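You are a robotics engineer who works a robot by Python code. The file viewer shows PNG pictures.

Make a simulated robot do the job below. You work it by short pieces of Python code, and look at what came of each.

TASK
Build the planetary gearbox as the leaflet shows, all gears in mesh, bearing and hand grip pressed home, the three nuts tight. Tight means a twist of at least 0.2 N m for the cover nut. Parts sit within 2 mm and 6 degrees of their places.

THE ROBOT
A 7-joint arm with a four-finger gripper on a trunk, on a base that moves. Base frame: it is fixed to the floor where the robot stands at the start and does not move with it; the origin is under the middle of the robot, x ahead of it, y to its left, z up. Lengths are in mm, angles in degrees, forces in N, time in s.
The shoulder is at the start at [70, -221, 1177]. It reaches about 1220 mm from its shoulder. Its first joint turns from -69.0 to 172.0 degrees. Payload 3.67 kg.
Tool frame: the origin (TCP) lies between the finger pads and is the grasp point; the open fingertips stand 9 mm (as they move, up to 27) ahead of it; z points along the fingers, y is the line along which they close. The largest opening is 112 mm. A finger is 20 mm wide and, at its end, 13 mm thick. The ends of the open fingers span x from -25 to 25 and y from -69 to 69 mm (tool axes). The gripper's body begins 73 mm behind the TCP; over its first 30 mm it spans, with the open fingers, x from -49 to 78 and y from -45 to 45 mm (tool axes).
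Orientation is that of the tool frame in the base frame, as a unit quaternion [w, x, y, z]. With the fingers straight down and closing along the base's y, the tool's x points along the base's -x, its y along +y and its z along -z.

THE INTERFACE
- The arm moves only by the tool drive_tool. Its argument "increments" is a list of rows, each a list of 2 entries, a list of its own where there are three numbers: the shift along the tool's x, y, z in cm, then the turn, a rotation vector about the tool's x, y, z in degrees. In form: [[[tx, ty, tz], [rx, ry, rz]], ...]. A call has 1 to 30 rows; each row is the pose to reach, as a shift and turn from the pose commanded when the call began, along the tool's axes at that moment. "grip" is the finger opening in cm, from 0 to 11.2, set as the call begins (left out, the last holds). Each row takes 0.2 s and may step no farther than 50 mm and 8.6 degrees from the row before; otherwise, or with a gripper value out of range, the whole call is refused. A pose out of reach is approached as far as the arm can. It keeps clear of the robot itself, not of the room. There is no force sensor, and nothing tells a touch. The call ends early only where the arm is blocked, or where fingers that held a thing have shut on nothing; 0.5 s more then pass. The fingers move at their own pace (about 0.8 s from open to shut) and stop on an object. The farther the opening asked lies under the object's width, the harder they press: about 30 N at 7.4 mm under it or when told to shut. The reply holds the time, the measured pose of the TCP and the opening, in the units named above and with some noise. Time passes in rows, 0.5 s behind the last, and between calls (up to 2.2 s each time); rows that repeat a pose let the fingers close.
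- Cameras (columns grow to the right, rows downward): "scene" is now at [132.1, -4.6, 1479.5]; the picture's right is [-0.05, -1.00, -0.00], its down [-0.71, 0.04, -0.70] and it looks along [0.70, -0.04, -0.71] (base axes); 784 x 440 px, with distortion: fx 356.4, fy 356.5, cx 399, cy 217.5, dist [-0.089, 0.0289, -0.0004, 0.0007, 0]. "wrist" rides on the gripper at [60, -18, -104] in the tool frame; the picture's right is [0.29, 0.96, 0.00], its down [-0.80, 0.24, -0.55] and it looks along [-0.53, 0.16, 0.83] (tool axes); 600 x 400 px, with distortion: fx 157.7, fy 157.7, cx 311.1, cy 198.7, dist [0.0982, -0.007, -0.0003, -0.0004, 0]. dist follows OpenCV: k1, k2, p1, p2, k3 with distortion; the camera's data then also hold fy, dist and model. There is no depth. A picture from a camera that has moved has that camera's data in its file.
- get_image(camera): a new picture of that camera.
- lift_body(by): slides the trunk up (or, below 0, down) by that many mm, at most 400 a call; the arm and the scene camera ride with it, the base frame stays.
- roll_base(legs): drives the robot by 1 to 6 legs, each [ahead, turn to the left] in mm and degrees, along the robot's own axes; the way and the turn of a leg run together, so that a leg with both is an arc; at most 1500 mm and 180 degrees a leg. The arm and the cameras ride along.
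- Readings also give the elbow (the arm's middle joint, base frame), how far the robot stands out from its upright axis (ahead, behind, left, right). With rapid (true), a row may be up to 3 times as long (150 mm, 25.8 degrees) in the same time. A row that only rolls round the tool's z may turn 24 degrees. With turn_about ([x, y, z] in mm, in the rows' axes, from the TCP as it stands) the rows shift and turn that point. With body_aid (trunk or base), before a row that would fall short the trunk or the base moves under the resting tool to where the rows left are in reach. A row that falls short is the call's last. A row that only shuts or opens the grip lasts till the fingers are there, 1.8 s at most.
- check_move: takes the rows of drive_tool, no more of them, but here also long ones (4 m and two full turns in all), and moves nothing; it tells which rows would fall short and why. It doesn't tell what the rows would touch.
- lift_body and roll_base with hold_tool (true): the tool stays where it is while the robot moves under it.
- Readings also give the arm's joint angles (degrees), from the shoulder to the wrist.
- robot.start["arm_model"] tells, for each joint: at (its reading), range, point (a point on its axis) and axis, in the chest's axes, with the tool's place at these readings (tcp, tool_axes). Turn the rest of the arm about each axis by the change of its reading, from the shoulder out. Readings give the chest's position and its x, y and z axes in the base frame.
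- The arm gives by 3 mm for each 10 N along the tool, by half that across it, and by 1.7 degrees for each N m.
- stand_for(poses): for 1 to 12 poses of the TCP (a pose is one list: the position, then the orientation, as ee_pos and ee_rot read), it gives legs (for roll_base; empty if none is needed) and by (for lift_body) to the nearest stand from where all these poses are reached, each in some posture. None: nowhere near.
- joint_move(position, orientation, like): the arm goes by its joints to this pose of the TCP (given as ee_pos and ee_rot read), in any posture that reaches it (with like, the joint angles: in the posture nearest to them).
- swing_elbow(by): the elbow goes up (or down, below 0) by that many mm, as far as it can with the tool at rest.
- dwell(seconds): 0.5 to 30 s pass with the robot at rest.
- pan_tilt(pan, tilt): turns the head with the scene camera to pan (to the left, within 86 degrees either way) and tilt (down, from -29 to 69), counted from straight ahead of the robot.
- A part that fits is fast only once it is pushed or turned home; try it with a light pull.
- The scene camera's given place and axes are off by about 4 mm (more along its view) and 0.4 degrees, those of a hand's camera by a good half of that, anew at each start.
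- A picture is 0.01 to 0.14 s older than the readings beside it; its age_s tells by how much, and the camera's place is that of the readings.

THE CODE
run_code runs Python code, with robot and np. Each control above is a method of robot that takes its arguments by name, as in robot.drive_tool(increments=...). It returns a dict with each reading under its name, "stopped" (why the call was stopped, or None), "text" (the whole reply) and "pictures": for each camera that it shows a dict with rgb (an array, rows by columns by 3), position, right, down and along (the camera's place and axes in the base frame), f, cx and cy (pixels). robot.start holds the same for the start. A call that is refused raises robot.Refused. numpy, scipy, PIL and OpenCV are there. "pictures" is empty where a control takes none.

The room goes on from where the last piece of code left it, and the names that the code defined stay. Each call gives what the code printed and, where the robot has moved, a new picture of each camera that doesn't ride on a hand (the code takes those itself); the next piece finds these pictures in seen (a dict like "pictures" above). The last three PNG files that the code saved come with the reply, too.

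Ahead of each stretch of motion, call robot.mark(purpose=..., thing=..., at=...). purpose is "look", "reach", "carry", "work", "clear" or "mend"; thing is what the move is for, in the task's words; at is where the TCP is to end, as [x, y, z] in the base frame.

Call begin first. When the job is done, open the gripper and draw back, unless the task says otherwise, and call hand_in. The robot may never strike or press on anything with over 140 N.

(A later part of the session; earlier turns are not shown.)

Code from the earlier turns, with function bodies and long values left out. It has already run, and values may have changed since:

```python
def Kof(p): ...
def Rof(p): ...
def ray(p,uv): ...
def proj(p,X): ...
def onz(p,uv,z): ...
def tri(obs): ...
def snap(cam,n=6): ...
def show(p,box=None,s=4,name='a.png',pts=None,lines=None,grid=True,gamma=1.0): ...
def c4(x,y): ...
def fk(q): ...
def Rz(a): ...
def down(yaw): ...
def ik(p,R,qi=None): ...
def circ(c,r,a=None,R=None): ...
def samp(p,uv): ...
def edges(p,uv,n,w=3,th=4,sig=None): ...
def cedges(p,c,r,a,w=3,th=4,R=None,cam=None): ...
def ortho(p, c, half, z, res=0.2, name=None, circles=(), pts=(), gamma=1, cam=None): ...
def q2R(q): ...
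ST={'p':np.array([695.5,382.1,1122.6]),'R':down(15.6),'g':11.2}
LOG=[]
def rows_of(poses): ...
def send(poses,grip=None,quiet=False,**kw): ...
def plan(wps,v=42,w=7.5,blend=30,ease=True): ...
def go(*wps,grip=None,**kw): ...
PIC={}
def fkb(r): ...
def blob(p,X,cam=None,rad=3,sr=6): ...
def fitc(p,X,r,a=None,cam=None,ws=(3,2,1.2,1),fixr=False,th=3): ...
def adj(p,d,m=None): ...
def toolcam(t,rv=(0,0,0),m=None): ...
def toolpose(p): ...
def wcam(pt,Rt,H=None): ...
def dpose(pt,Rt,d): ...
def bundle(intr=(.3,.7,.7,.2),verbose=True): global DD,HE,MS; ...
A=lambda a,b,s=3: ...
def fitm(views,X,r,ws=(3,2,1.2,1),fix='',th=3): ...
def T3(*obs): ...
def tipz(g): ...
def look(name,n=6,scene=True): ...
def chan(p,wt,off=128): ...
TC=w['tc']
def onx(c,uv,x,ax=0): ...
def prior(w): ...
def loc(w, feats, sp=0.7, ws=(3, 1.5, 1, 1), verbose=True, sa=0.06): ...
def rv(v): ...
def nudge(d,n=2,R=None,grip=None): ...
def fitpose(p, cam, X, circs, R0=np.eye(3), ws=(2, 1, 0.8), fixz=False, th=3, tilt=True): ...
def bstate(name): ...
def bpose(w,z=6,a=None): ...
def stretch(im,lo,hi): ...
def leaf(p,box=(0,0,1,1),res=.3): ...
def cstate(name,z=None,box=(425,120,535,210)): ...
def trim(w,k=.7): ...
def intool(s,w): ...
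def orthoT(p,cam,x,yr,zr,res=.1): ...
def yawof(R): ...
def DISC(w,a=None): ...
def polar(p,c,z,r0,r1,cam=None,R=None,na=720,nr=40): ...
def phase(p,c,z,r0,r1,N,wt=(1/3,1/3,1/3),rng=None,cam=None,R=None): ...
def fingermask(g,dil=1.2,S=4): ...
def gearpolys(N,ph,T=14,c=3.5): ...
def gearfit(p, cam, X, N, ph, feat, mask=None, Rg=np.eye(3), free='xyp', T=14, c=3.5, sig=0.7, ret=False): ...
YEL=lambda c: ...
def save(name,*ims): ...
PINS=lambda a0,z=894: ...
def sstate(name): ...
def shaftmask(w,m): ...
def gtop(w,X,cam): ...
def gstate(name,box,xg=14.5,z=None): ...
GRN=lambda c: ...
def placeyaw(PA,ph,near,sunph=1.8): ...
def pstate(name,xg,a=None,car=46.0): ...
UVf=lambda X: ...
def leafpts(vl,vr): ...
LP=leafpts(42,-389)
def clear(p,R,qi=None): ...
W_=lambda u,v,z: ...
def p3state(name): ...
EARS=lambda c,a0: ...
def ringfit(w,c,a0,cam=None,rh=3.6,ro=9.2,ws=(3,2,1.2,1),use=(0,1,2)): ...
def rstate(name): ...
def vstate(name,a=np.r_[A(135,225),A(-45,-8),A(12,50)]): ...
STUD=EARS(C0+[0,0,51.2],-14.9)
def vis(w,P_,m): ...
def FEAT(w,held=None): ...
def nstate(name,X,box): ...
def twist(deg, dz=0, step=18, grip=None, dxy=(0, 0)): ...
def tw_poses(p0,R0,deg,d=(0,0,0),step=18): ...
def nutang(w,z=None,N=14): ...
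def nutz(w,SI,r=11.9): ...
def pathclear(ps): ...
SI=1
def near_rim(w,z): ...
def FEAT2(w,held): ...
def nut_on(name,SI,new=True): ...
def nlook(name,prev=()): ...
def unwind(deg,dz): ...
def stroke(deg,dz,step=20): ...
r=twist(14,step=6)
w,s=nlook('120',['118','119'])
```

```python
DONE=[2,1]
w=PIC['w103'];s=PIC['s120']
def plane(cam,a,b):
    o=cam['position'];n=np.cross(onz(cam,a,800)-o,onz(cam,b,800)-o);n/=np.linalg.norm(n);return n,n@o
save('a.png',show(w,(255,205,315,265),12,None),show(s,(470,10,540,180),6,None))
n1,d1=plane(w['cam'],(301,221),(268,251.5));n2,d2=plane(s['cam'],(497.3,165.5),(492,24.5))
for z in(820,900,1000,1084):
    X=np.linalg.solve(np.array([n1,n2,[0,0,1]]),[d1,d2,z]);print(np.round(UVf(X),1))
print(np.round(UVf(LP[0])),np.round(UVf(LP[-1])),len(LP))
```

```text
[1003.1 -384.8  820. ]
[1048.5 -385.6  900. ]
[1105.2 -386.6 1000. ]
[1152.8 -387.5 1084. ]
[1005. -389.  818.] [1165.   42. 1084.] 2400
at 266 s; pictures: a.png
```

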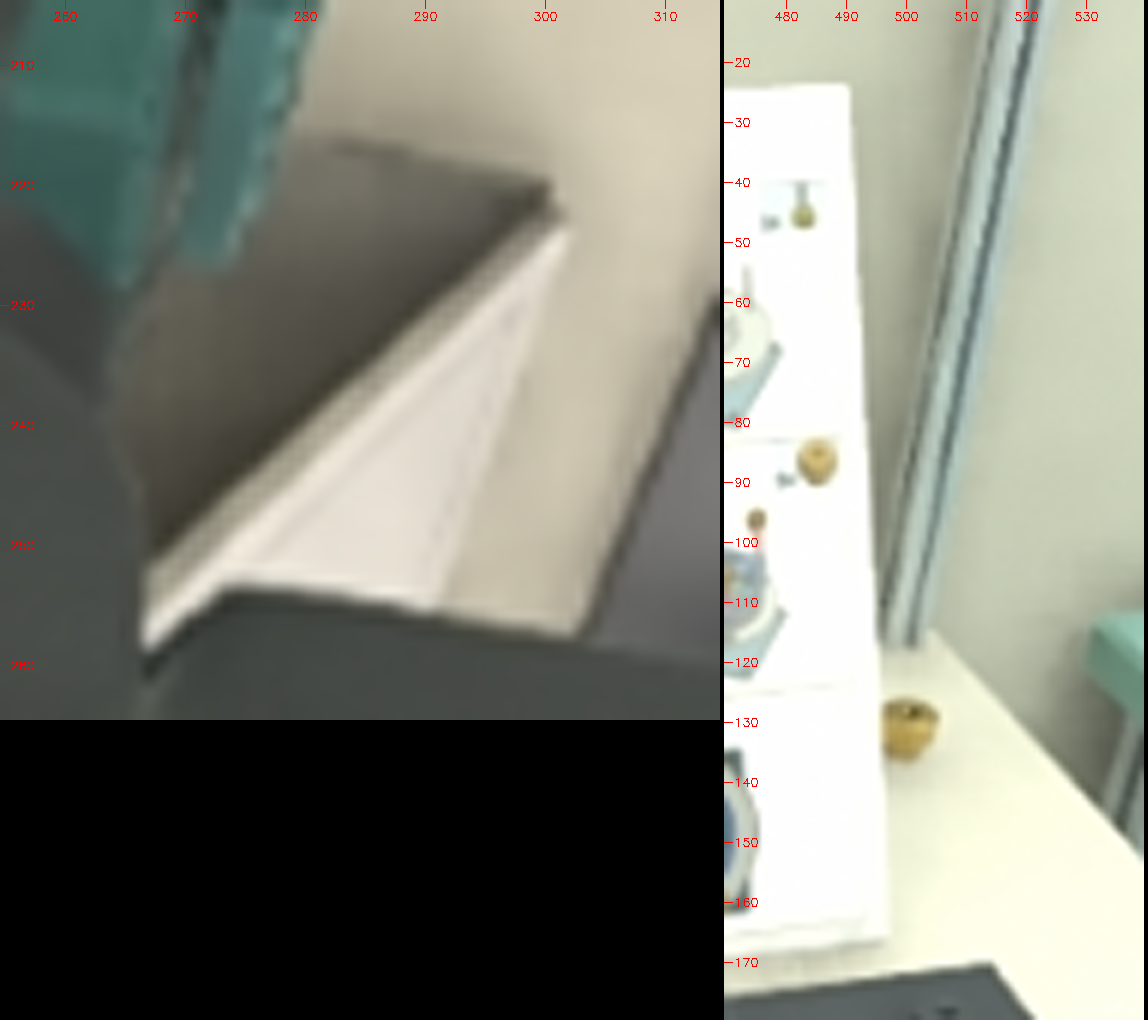

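```python
N3=np.array([1213,-137,838.6])
p0=ST['p'].copy();R0=ST['R'].copy()
robot.mark(purpose='clear',thing='cover nut',at=[p0[0],p0[1],968])
r=send([(p0,R0),(p0+[0,0,5],R0),(p0+[0,0,16],R0),(p0+[0,0,30],R0)],grip=40)
w,s=nlook('121',['120']);print(nutz(w,1))
R_=down(105.1)
ps=plan([(p0+[8,-20,48],None),(W_(985,-472,950),R_),(W_(1135,-457,886),R_)],blend=45)
c=pathclear(ps);print(c,len(ps));assert min(c.values())>17
robot.mark(purpose='reach',thing='cover nut',at=[N3[0],N3[1],854])
r=send(ps);print(r['elbow'])
w,s,t=nstate('122',N3,(460,10,580,150))
save('b.png',show(w,None,3,None))
save('c.png',show(PIC['w121'],(200,20,440,230),4.5,None),show(s,(320,150,450,285),6,None))
```

```text
t 267.5 cmd [790.9 184.  968.4] err [-0.9  0.8 -1. ] [ 0.13 -0.1  -0.17] gap 40.4 q [157  17  40 121 -34 -56  58] chest z 976.4
ee [790.  184.8 967.4] fk [789.9 184.5 967.2] fromcam [791.2 184.7 966.9] roterr [ 0.21 -0.03 -0.2 ]
loc [791.16 184.74 966.79] d [ 0.57 -0.01 -0.38  0.01  0.   -0.01] res 0.23 137
cmd err [ 0.28  0.72 -1.61]
(np.float64(921.06), array([ 0.  , 12.27, -0.79, -0.25]))
{'body': 19.0, 'fing': 41.0, 'neck': 32.0, 'fore': 32.0} 19
t 272.0 cmd [1214.9 -145.5  886. ] err [-1.  -3.   0.4] [-0.18  0.14 -0.15] gap 40.4 q [127  43  40  75 -58 -77 -73] chest z 977.8
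[796.5, -373.3, 1195.7]
ee [1213.9 -148.5  886.4] fk [1212.8 -147.1  885.6] fromcam [1214.5 -147.9  885.7] roterr [-0.17  0.19 -0.13]
hole [1213.48 -134.9   838.6 ] 3.74 rim [1213.43 -134.88  838.6 ] 11.98 tool [-13.12  -2.93  47.39] [-13.15  -2.9   47.39]
at 272 s; pictures: scene, a.png, b.png, c.png
```

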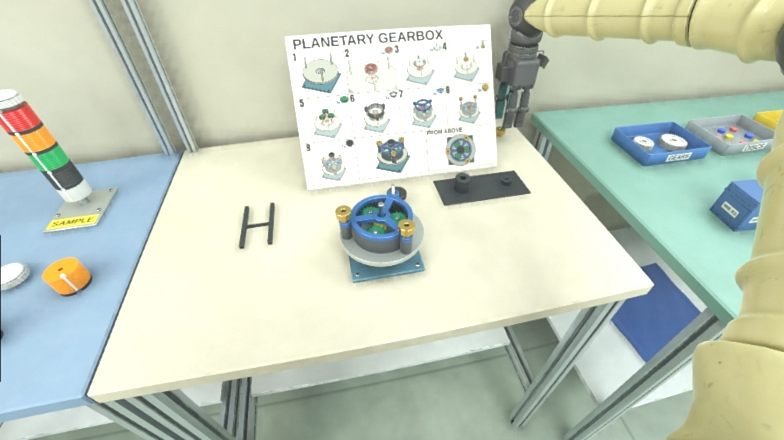

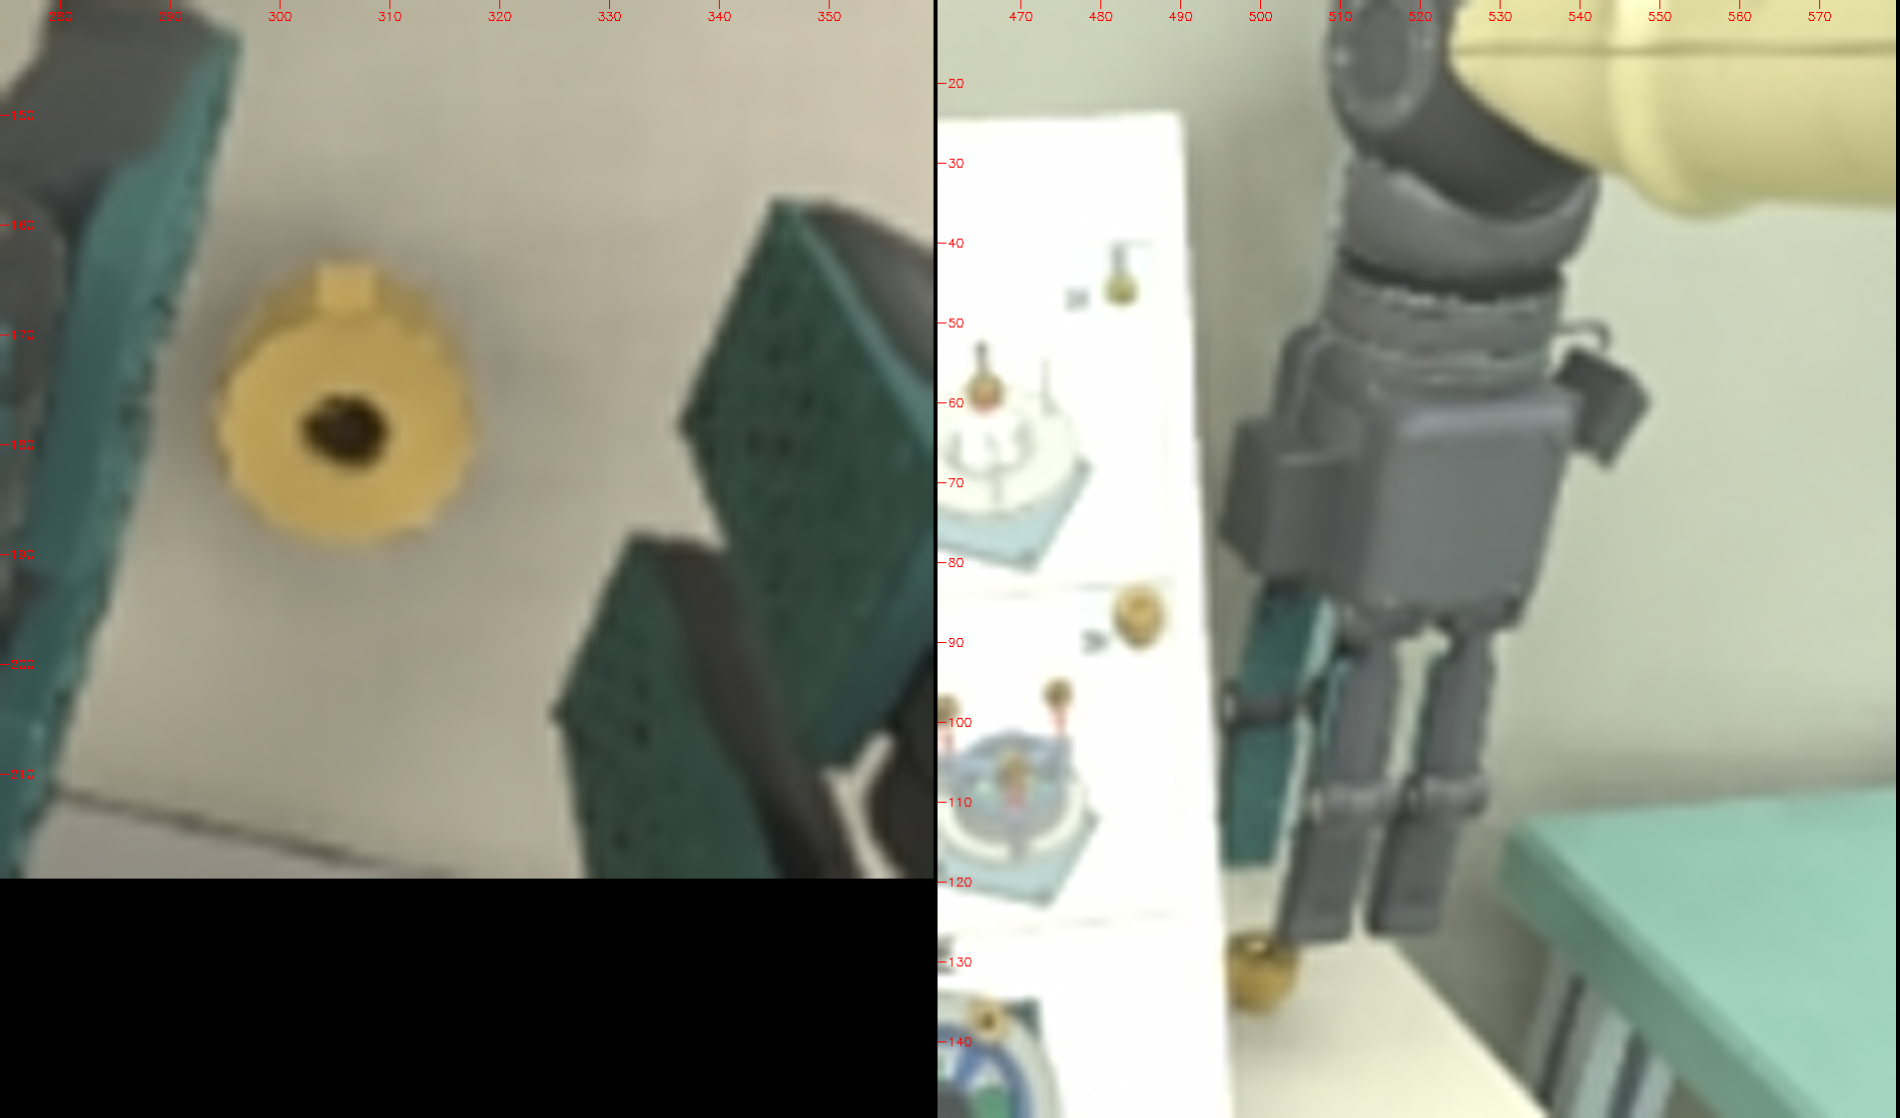

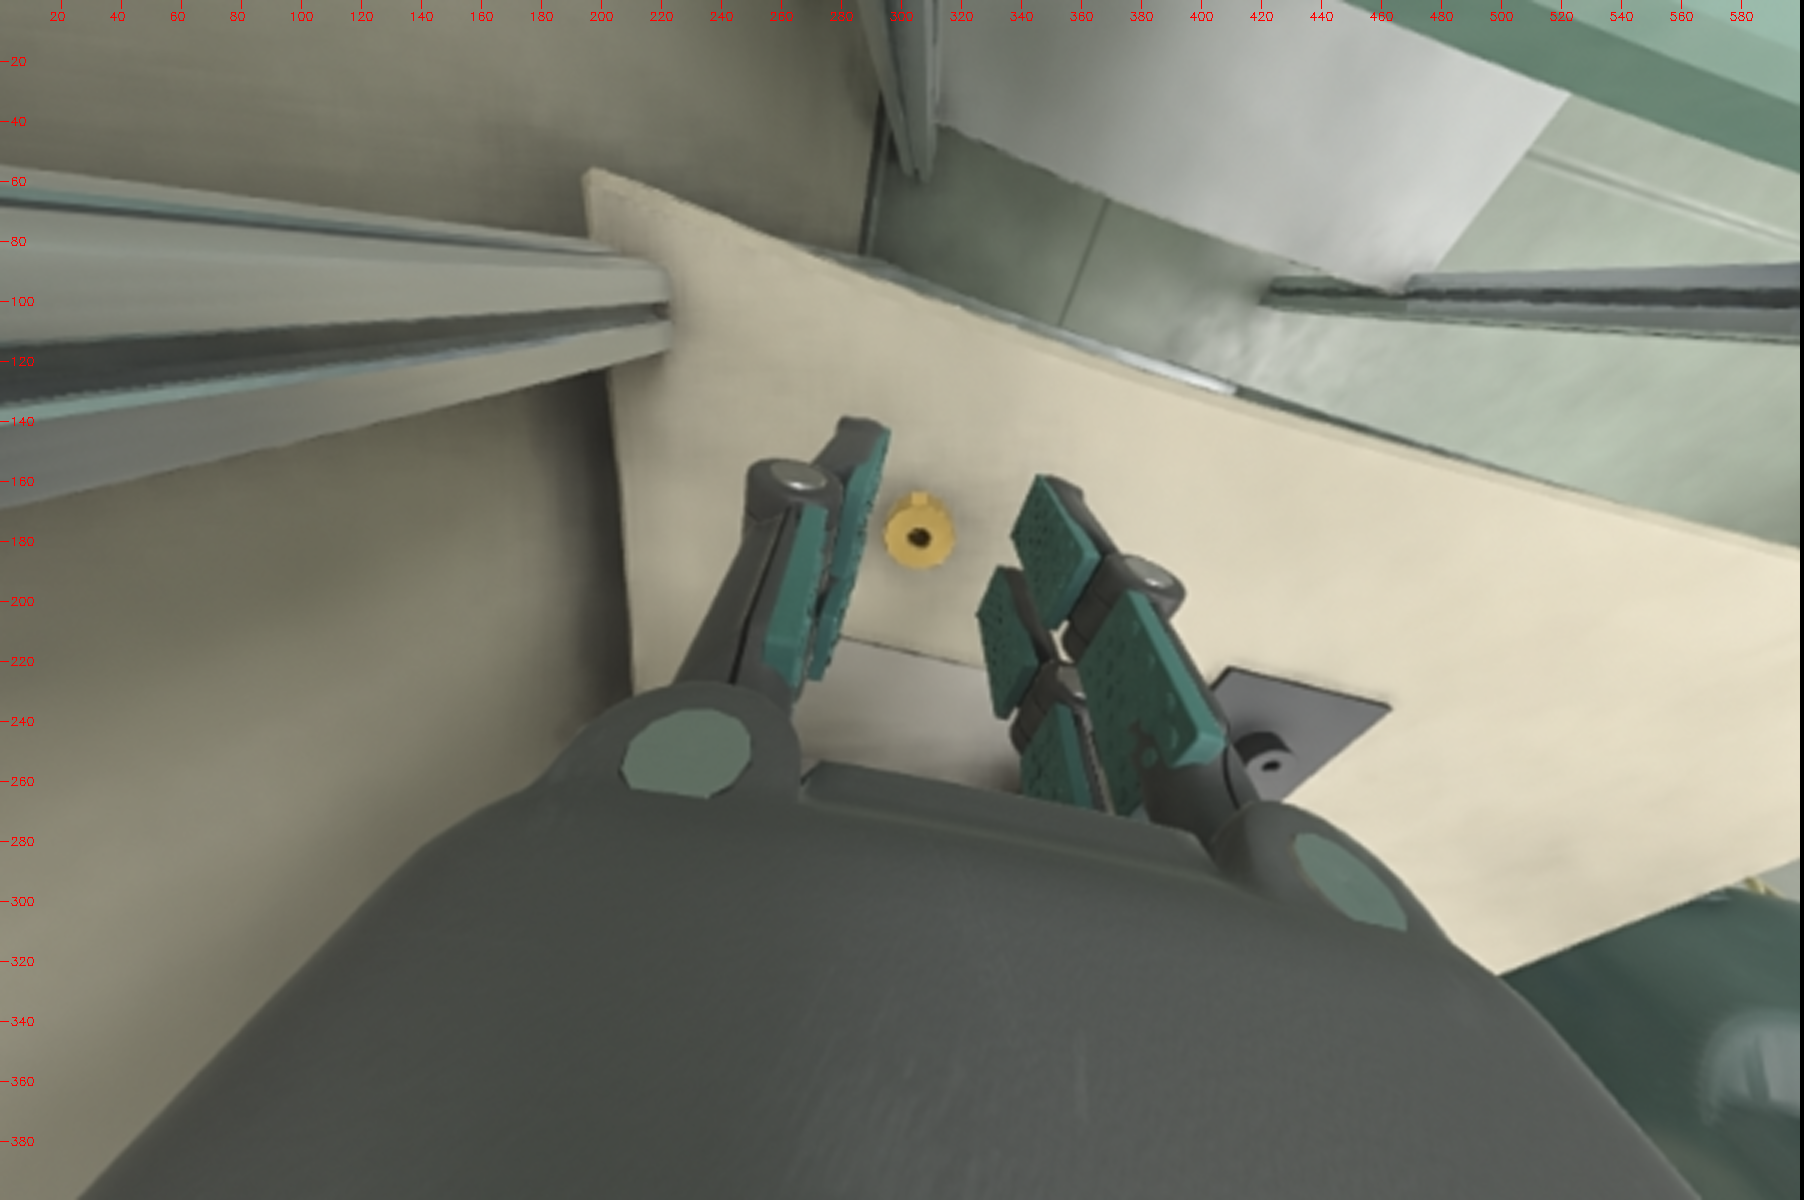

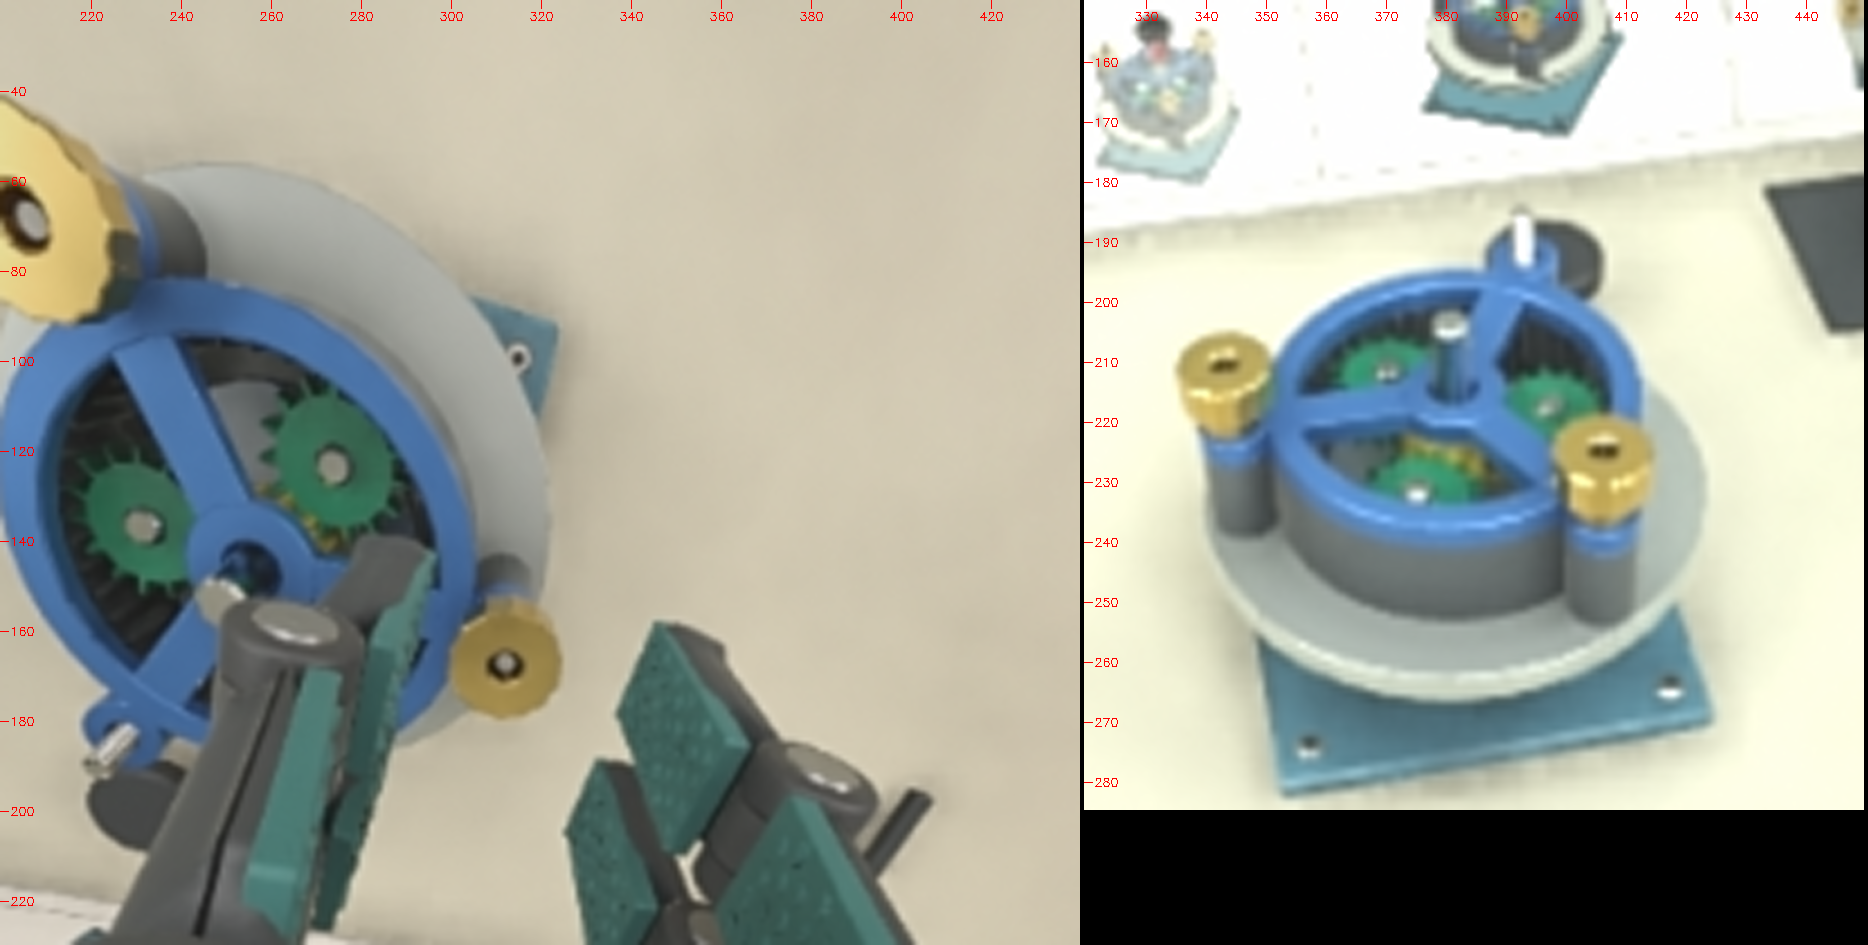

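```python
w=PIC['w122'];N3=np.array([1212.8,-135.6,838.6])
d=w['tp'][1]@(t-[-.6,-.2,15.0]);print(d)
r=go((ST['p']+d*[.9,.9,0]+[0,0,-12],None),(ST['p']+d*[.9,.9,1],None),v=10)
w,s,t=nstate('123',N3,(460,10,580,150))
```

```text
[ -0.7469721   12.7284774  -32.42672325]
t 273.7 cmd [1214.2 -134.1  853.6] err [-1.7 -1.  -0.6] [-0.18  0.14 -0.24] gap 40.4 q [125  43  40  76 -59 -75 -71] chest z 977.4
ee [1212.5 -135.1  853. ] fk [1211.  -133.4  853.1] fromcam [1213.2 -136.5  852. ] roterr [-0.19  0.05 -0.16]
hole [1213.01 -136.55  838.6 ] 3.84 rim [1213.21 -136.5   838.6 ] 11.87 tool [ 0.71 -0.01 13.88] [ 0.71 -0.22 13.88]
at 274 s; pictures: scene, a.png
```

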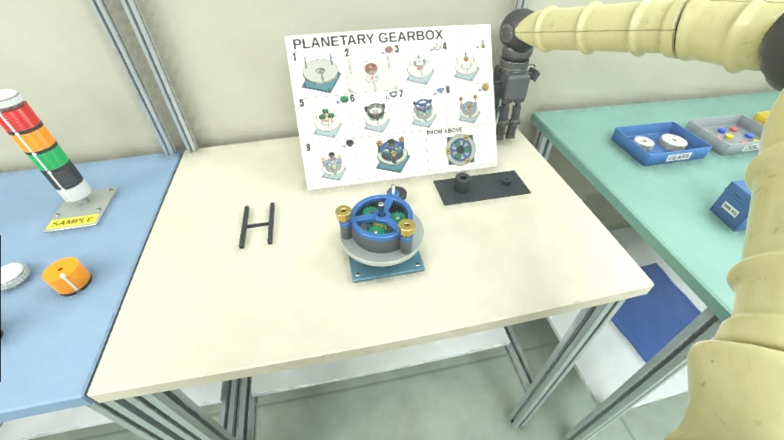

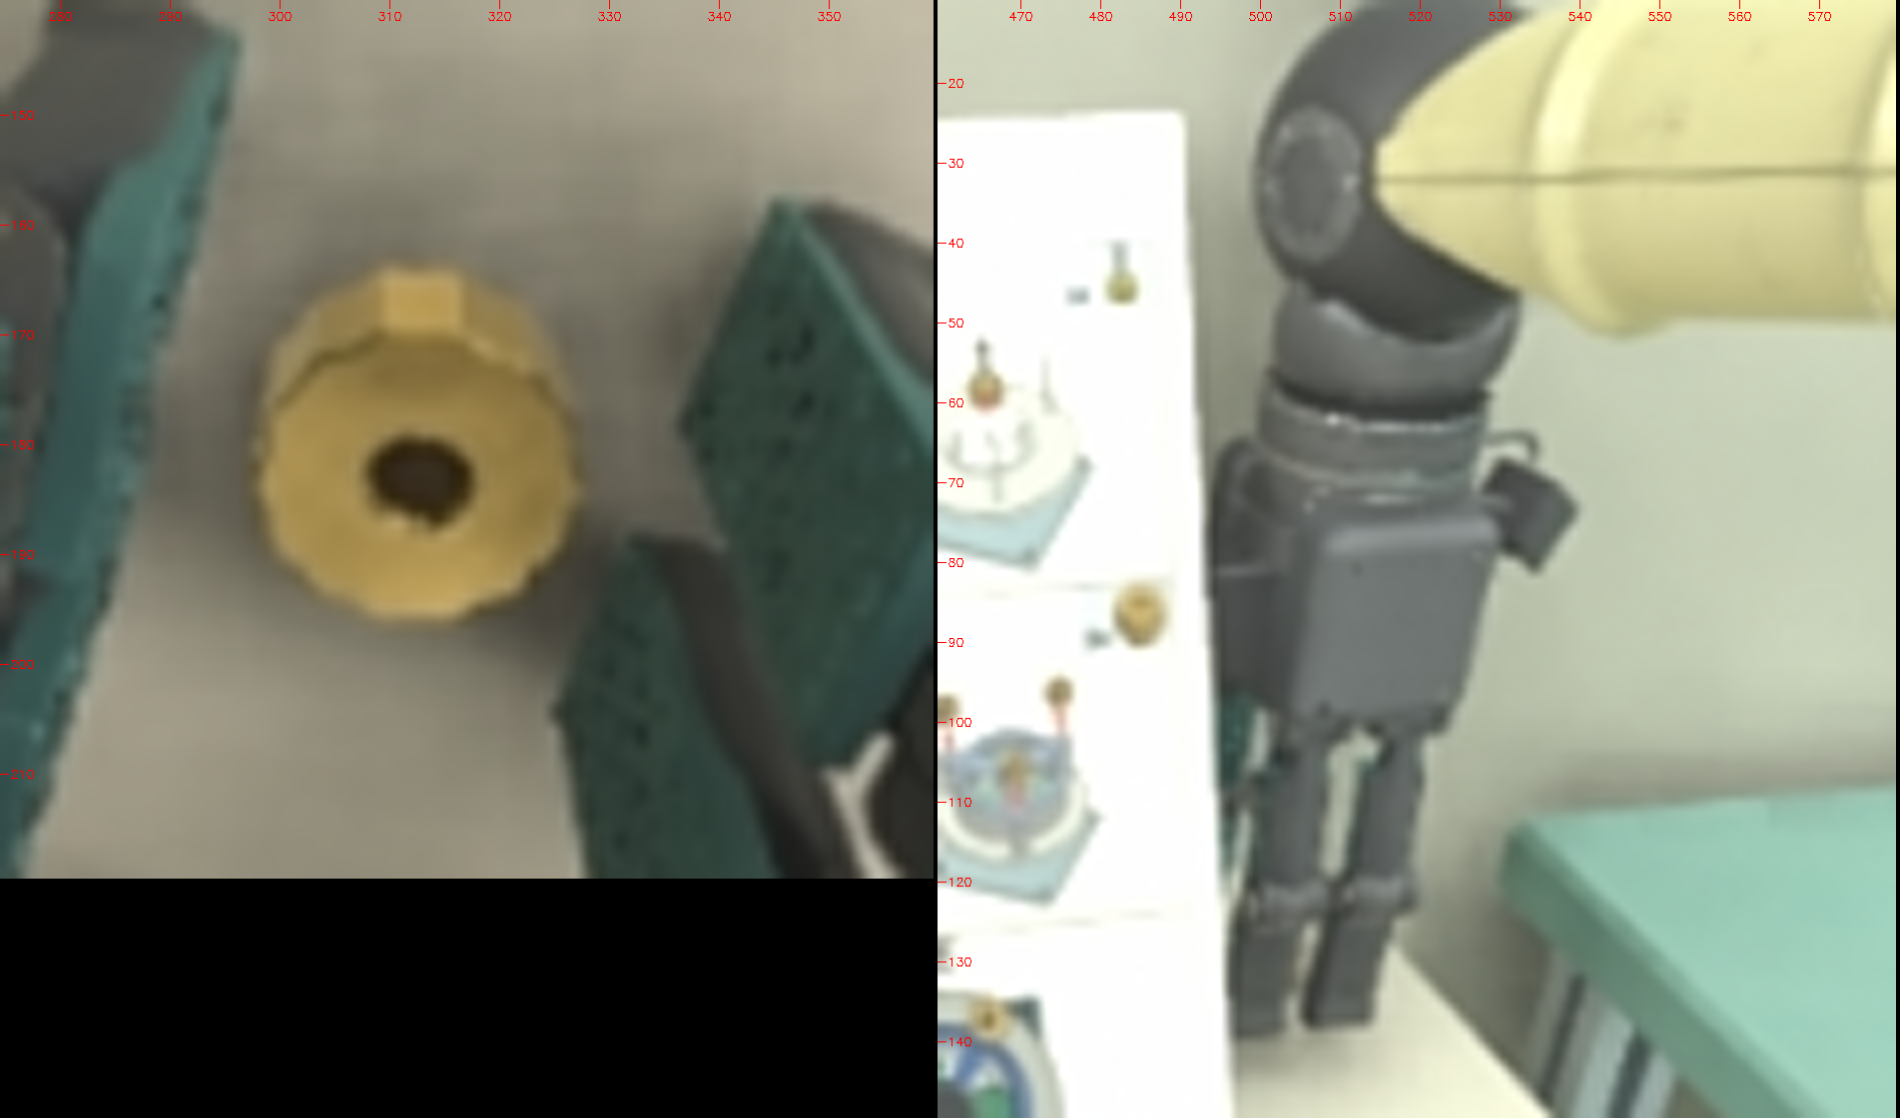

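```python
p1=ST['p']+ST['R']@[0.8,0,0]
r=send([(p1,ST['R'])]*3,grip=12)
w,s,t=nstate('124',np.array([1213,-136.5,838.6]),(460,10,580,150))
h=fitc(w,[0,0,15.06],3.8,cam=TC,ws=(2,1.2,1));print(h[:2])
```

```text
t 274.9 cmd [1214.4 -134.9  853.6] err [-1.3 -2.7 -0.4] [-0.18  0.14 -0.24] gap 22.4 q [125  43  40  76 -59 -75 -71] chest z 977.4
ee [1213.1 -137.6  853.2] fk [1212.2 -134.8  853.9] fromcam [1214.7 -136.1  854. ] roterr [-0.13  0.15 -0.21]
hole [1213.65 -136.95  838.6 ] 3.83 rim [1213.83 -136.76  838.6 ] 12.18 tool [ 0.03  0.21 14.98] [-0.12 -0.02 14.98]
(array([-0.01331451,  0.2041812 , 15.06      ]), np.float64(3.8288903086128108))
at 275 s; pictures: scene, a.png
```

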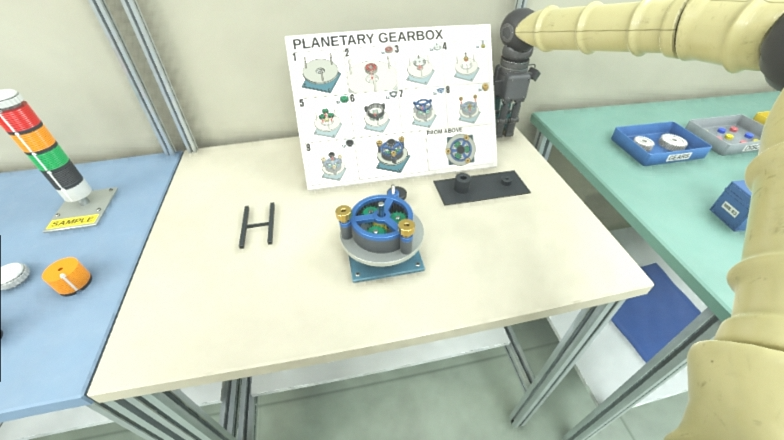

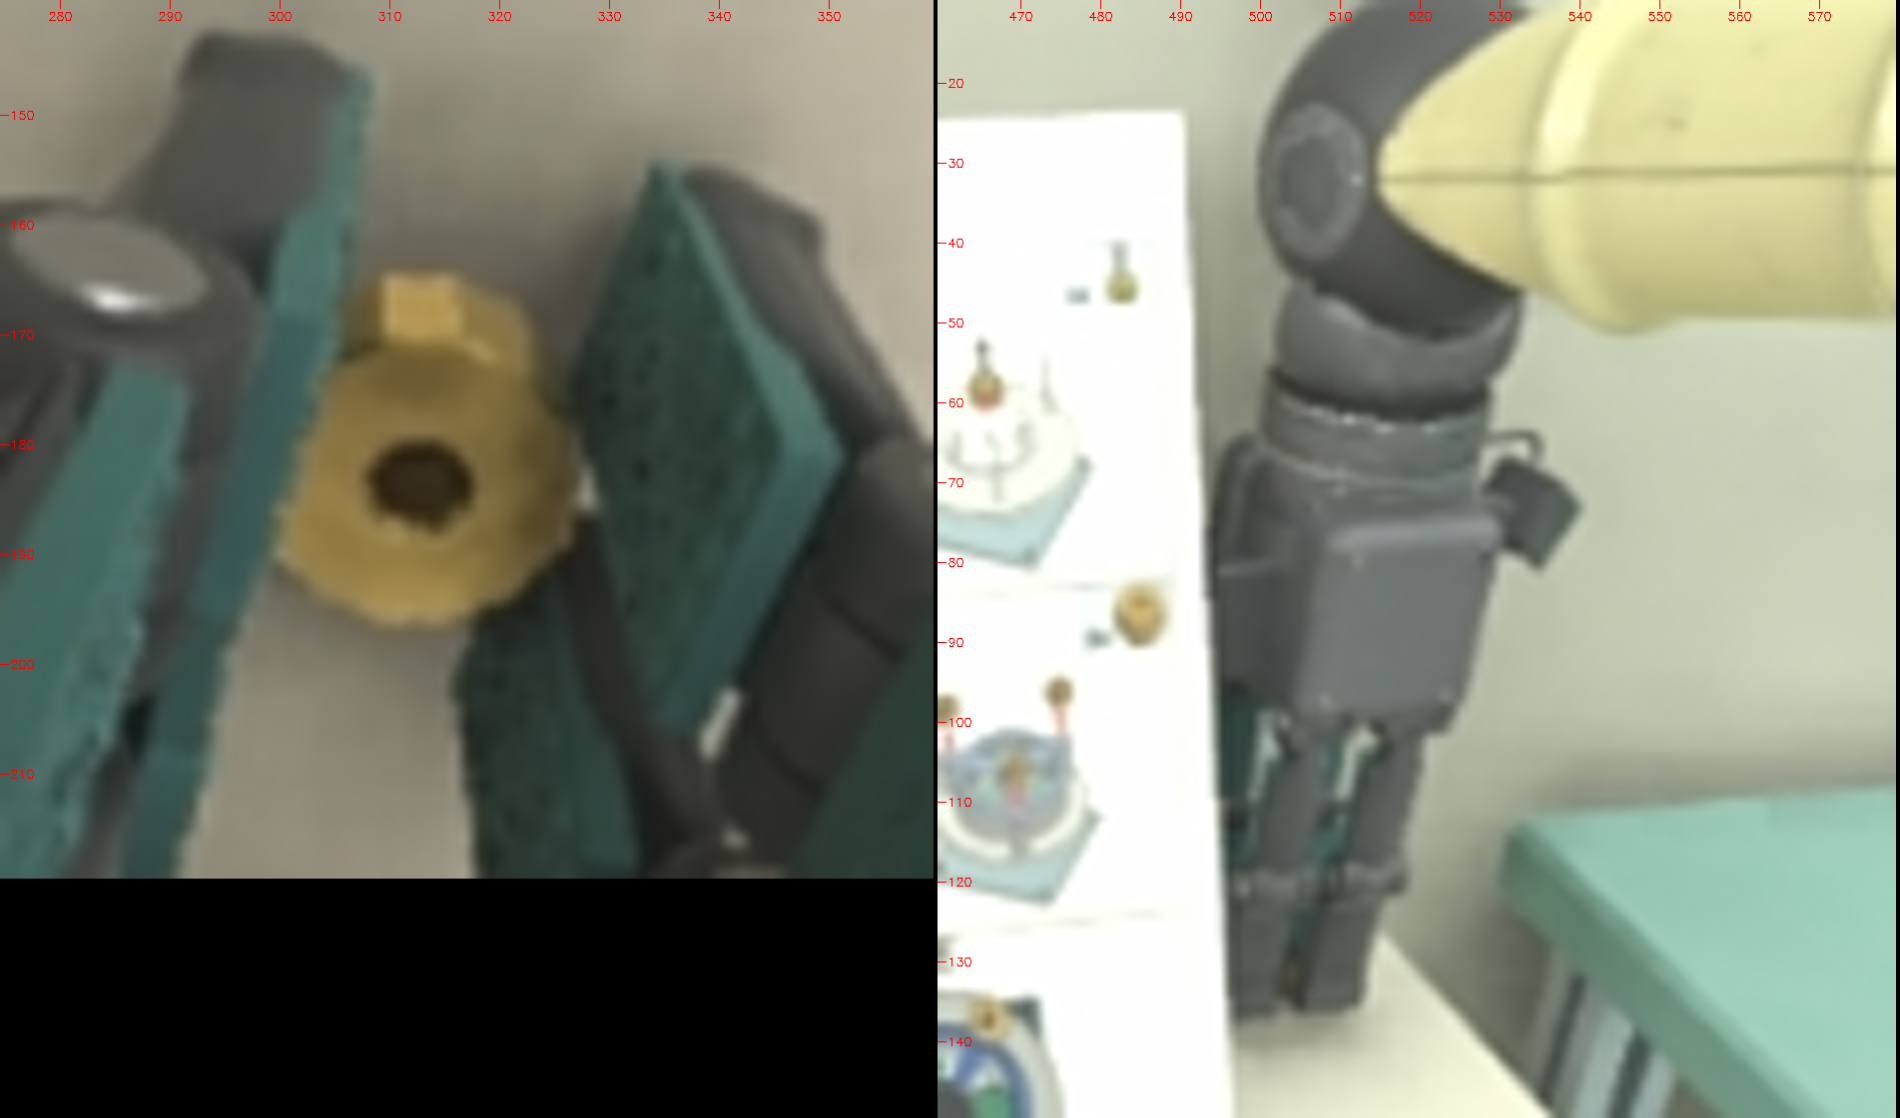

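```python
zn=15.3;SI=0
R_=down(245);p0=ST['p'].copy();T=np.r_[STUD[SI][:2],STUD[SI][2]+zn+21+5.5]
ps=plan([(W_(1128,-462,888),None),(W_(1020,-472,935),None),(np.array([965,-50,988.]),down(175)),(T+[0,0,26],R_),(T,R_)],v=45,w=8.2,blend=35)
print([round(min(clear(p,R)[k] for k in('body','fing','neck','fore'))) for p,R in ps],len(ps))
c=pathclear(ps[1:]);assert min(c.values())>17 and len(ps)<=30
robot.mark(purpose='carry',thing='cover nut',at=[T[0],T[1],943])
r=send(ps);print(r['joints allow a turn about the tool\'s z of'],r['elbow'])
w,s,e=nut_on('125',SI)
```

```text
[16, 25, 29, 43, 39, 26, 34, 38, 49, 64, 79, 95, 110, 122, 132, 137, 138, 139, 141, 144, 147, 145, 136] 23
t 280.0 cmd [862.1 112.3 959.7] err [ 1.  -2.  -0.3] [-0.12  0.19 -0.16] gap 22.4 q [ 133   41   64  119  -60  -80 -162] chest z 976.9
[330.0, -10.0] [774.2, -356.6, 1247.4]
ee [863.1 110.3 959.4] fk [862.9 110.4 958.8] fromcam [861.3 111.2 958.7] roterr [-0.07  0.14 -0.24]
[30, 24, 23, 8, 22]
loc [863.54 110.45 957.78] d [ 1.33 -0.28 -1.27 -0.   -0.03 -0.03] res 0.24 106
nut in hand [-0.51  0.08 15.3 ] 3.99 [-0.78  0.15 15.3 ] cmd err [ 1.4  -1.86 -1.92]
nut bottom vs stud top [ 1.17 -2.54  3.58] yaw -115.27
at 280 s; pictures: scene, a.png
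```

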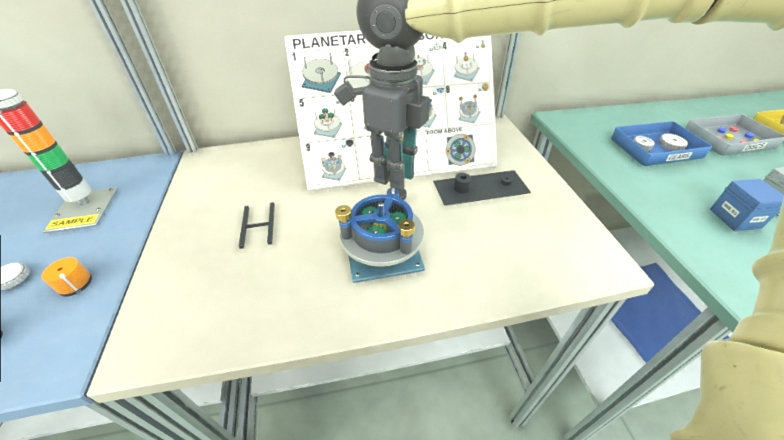

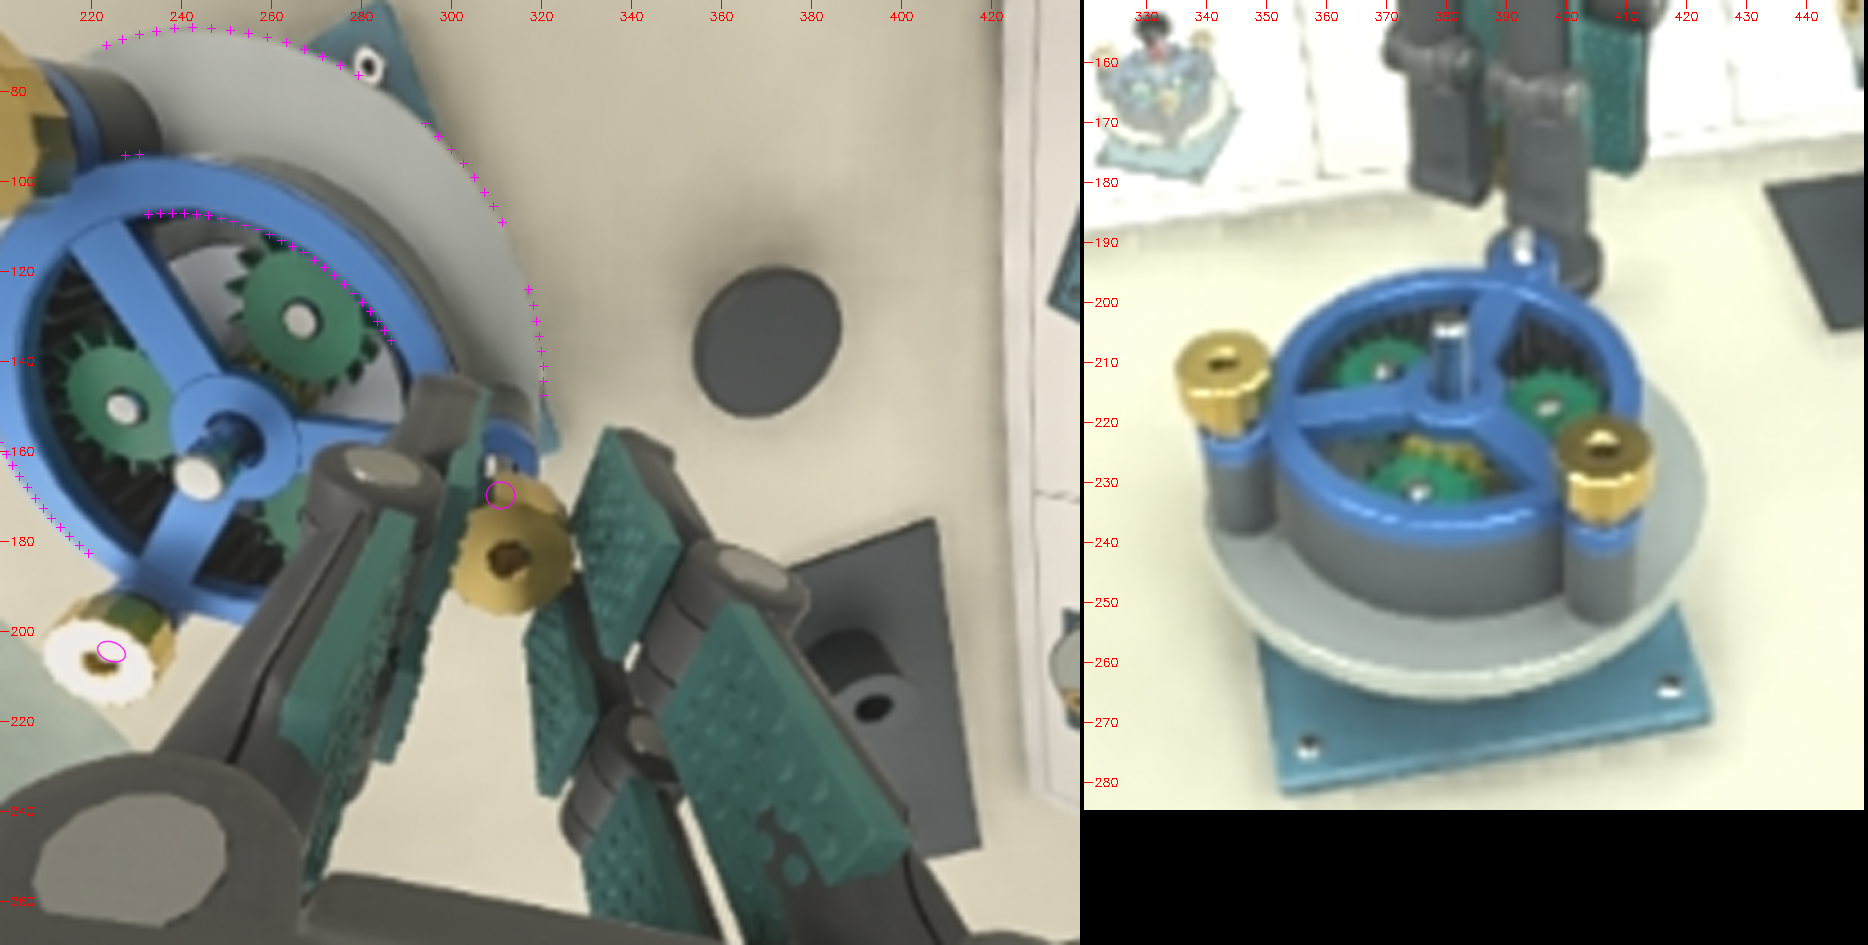

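```python
r=nudge([-e[0]*.6,-e[1]*.7,-.8],2)
w,s,e=nut_on('126',SI)
if np.linalg.norm(e[:2])<1.2:
    r=nudge([-e[0]*.6,-e[1]*.6,-e[2]-4.5],3)
    w,s,e=nut_on('127',SI)
    if e[2]<-2.5:
        r=nudge([0,0,-11.5-e[2]-2.4],3)
        w,s,e=nut_on('128',SI)
print(r['joints allow a turn about the tool\'s z of'])
```

```text
t 280.9 cmd [861.4 114.1 958.9] err [-0.  -1.3 -1. ] [-0.12  0.19 -0.16] gap 22.4 q [ 132   41   65  119  -60  -80 -161] chest z 976.7
ee [861.4 112.8 957.9] fk [860.1 113.7 959.6] fromcam [861.6 112.8 957.6] roterr [-0.13  0.08 -0.16]
[29, 23, 23, 10, 22]
loc [861.76 112.86 958.33] d [ 0.25  0.04  0.55  0.01 -0.   -0.02] res 0.25 107
nut in hand [-0.21 -0.1  15.3 ] 3.69 [-0.73  0.08 15.3 ] cmd err [ 0.32 -1.23 -0.57]
nut bottom vs stud top [-0.64  0.06  4.13] yaw -115.18
t 281.8 cmd [861.8 114.1 950.3] err [-0.8 -0.8  1. ] [-0.12  0.19 -0.16] gap 22.4 q [ 132   41   64  119  -61  -80 -161] chest z 976.7
ee [861.  113.3 951.3] fk [860.7 113.  951.7] fromcam [861.9 112.8 951. ] roterr [-0.14  0.04 -0.2 ]
[28, 23, 23, 10, 22]
loc [862.3  112.55 950.68] d [ 0.84 -0.52 -0.45  0.01 -0.02 -0.02] res 0.25 106
nut in hand [-0.02 -0.16 15.3 ] 3.55 [-0.73  0.1  15.3 ] cmd err [ 0.48 -1.5   0.41]
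nut bottom vs stud top [-0.04 -0.17 -3.52] yaw -115.22
t 282.7 cmd [861.8 114.1 939.9] err [-0.8  0.2  3.6] [-0.06  0.1  -0.16] gap 22.4 q [ 132   41   64  120  -62  -79 -161] chest z 976.9
ee [861.  114.3 943.5] fk [860.8 113.7 944.3] fromcam [861.2 112.5 943.1] roterr [-0.13  0.04 -0.23]
[26, 22, 23, 10, 22]
loc [862.25 113.2  942.4 ] d [ 1.15 -0.23 -0.93  0.01 -0.02 -0.02] res 0.23 103
nut in hand [ 0.   -0.27 15.3 ] 3.58 [-0.82  0.07 15.3 ] cmd err [ 0.43 -0.86  2.51]
nut bottom vs stud top [ -0.16   0.48 -11.8 ] yaw -115.25
[340.0, -10.0]
at 283 s; pictures: scene, a.png
```

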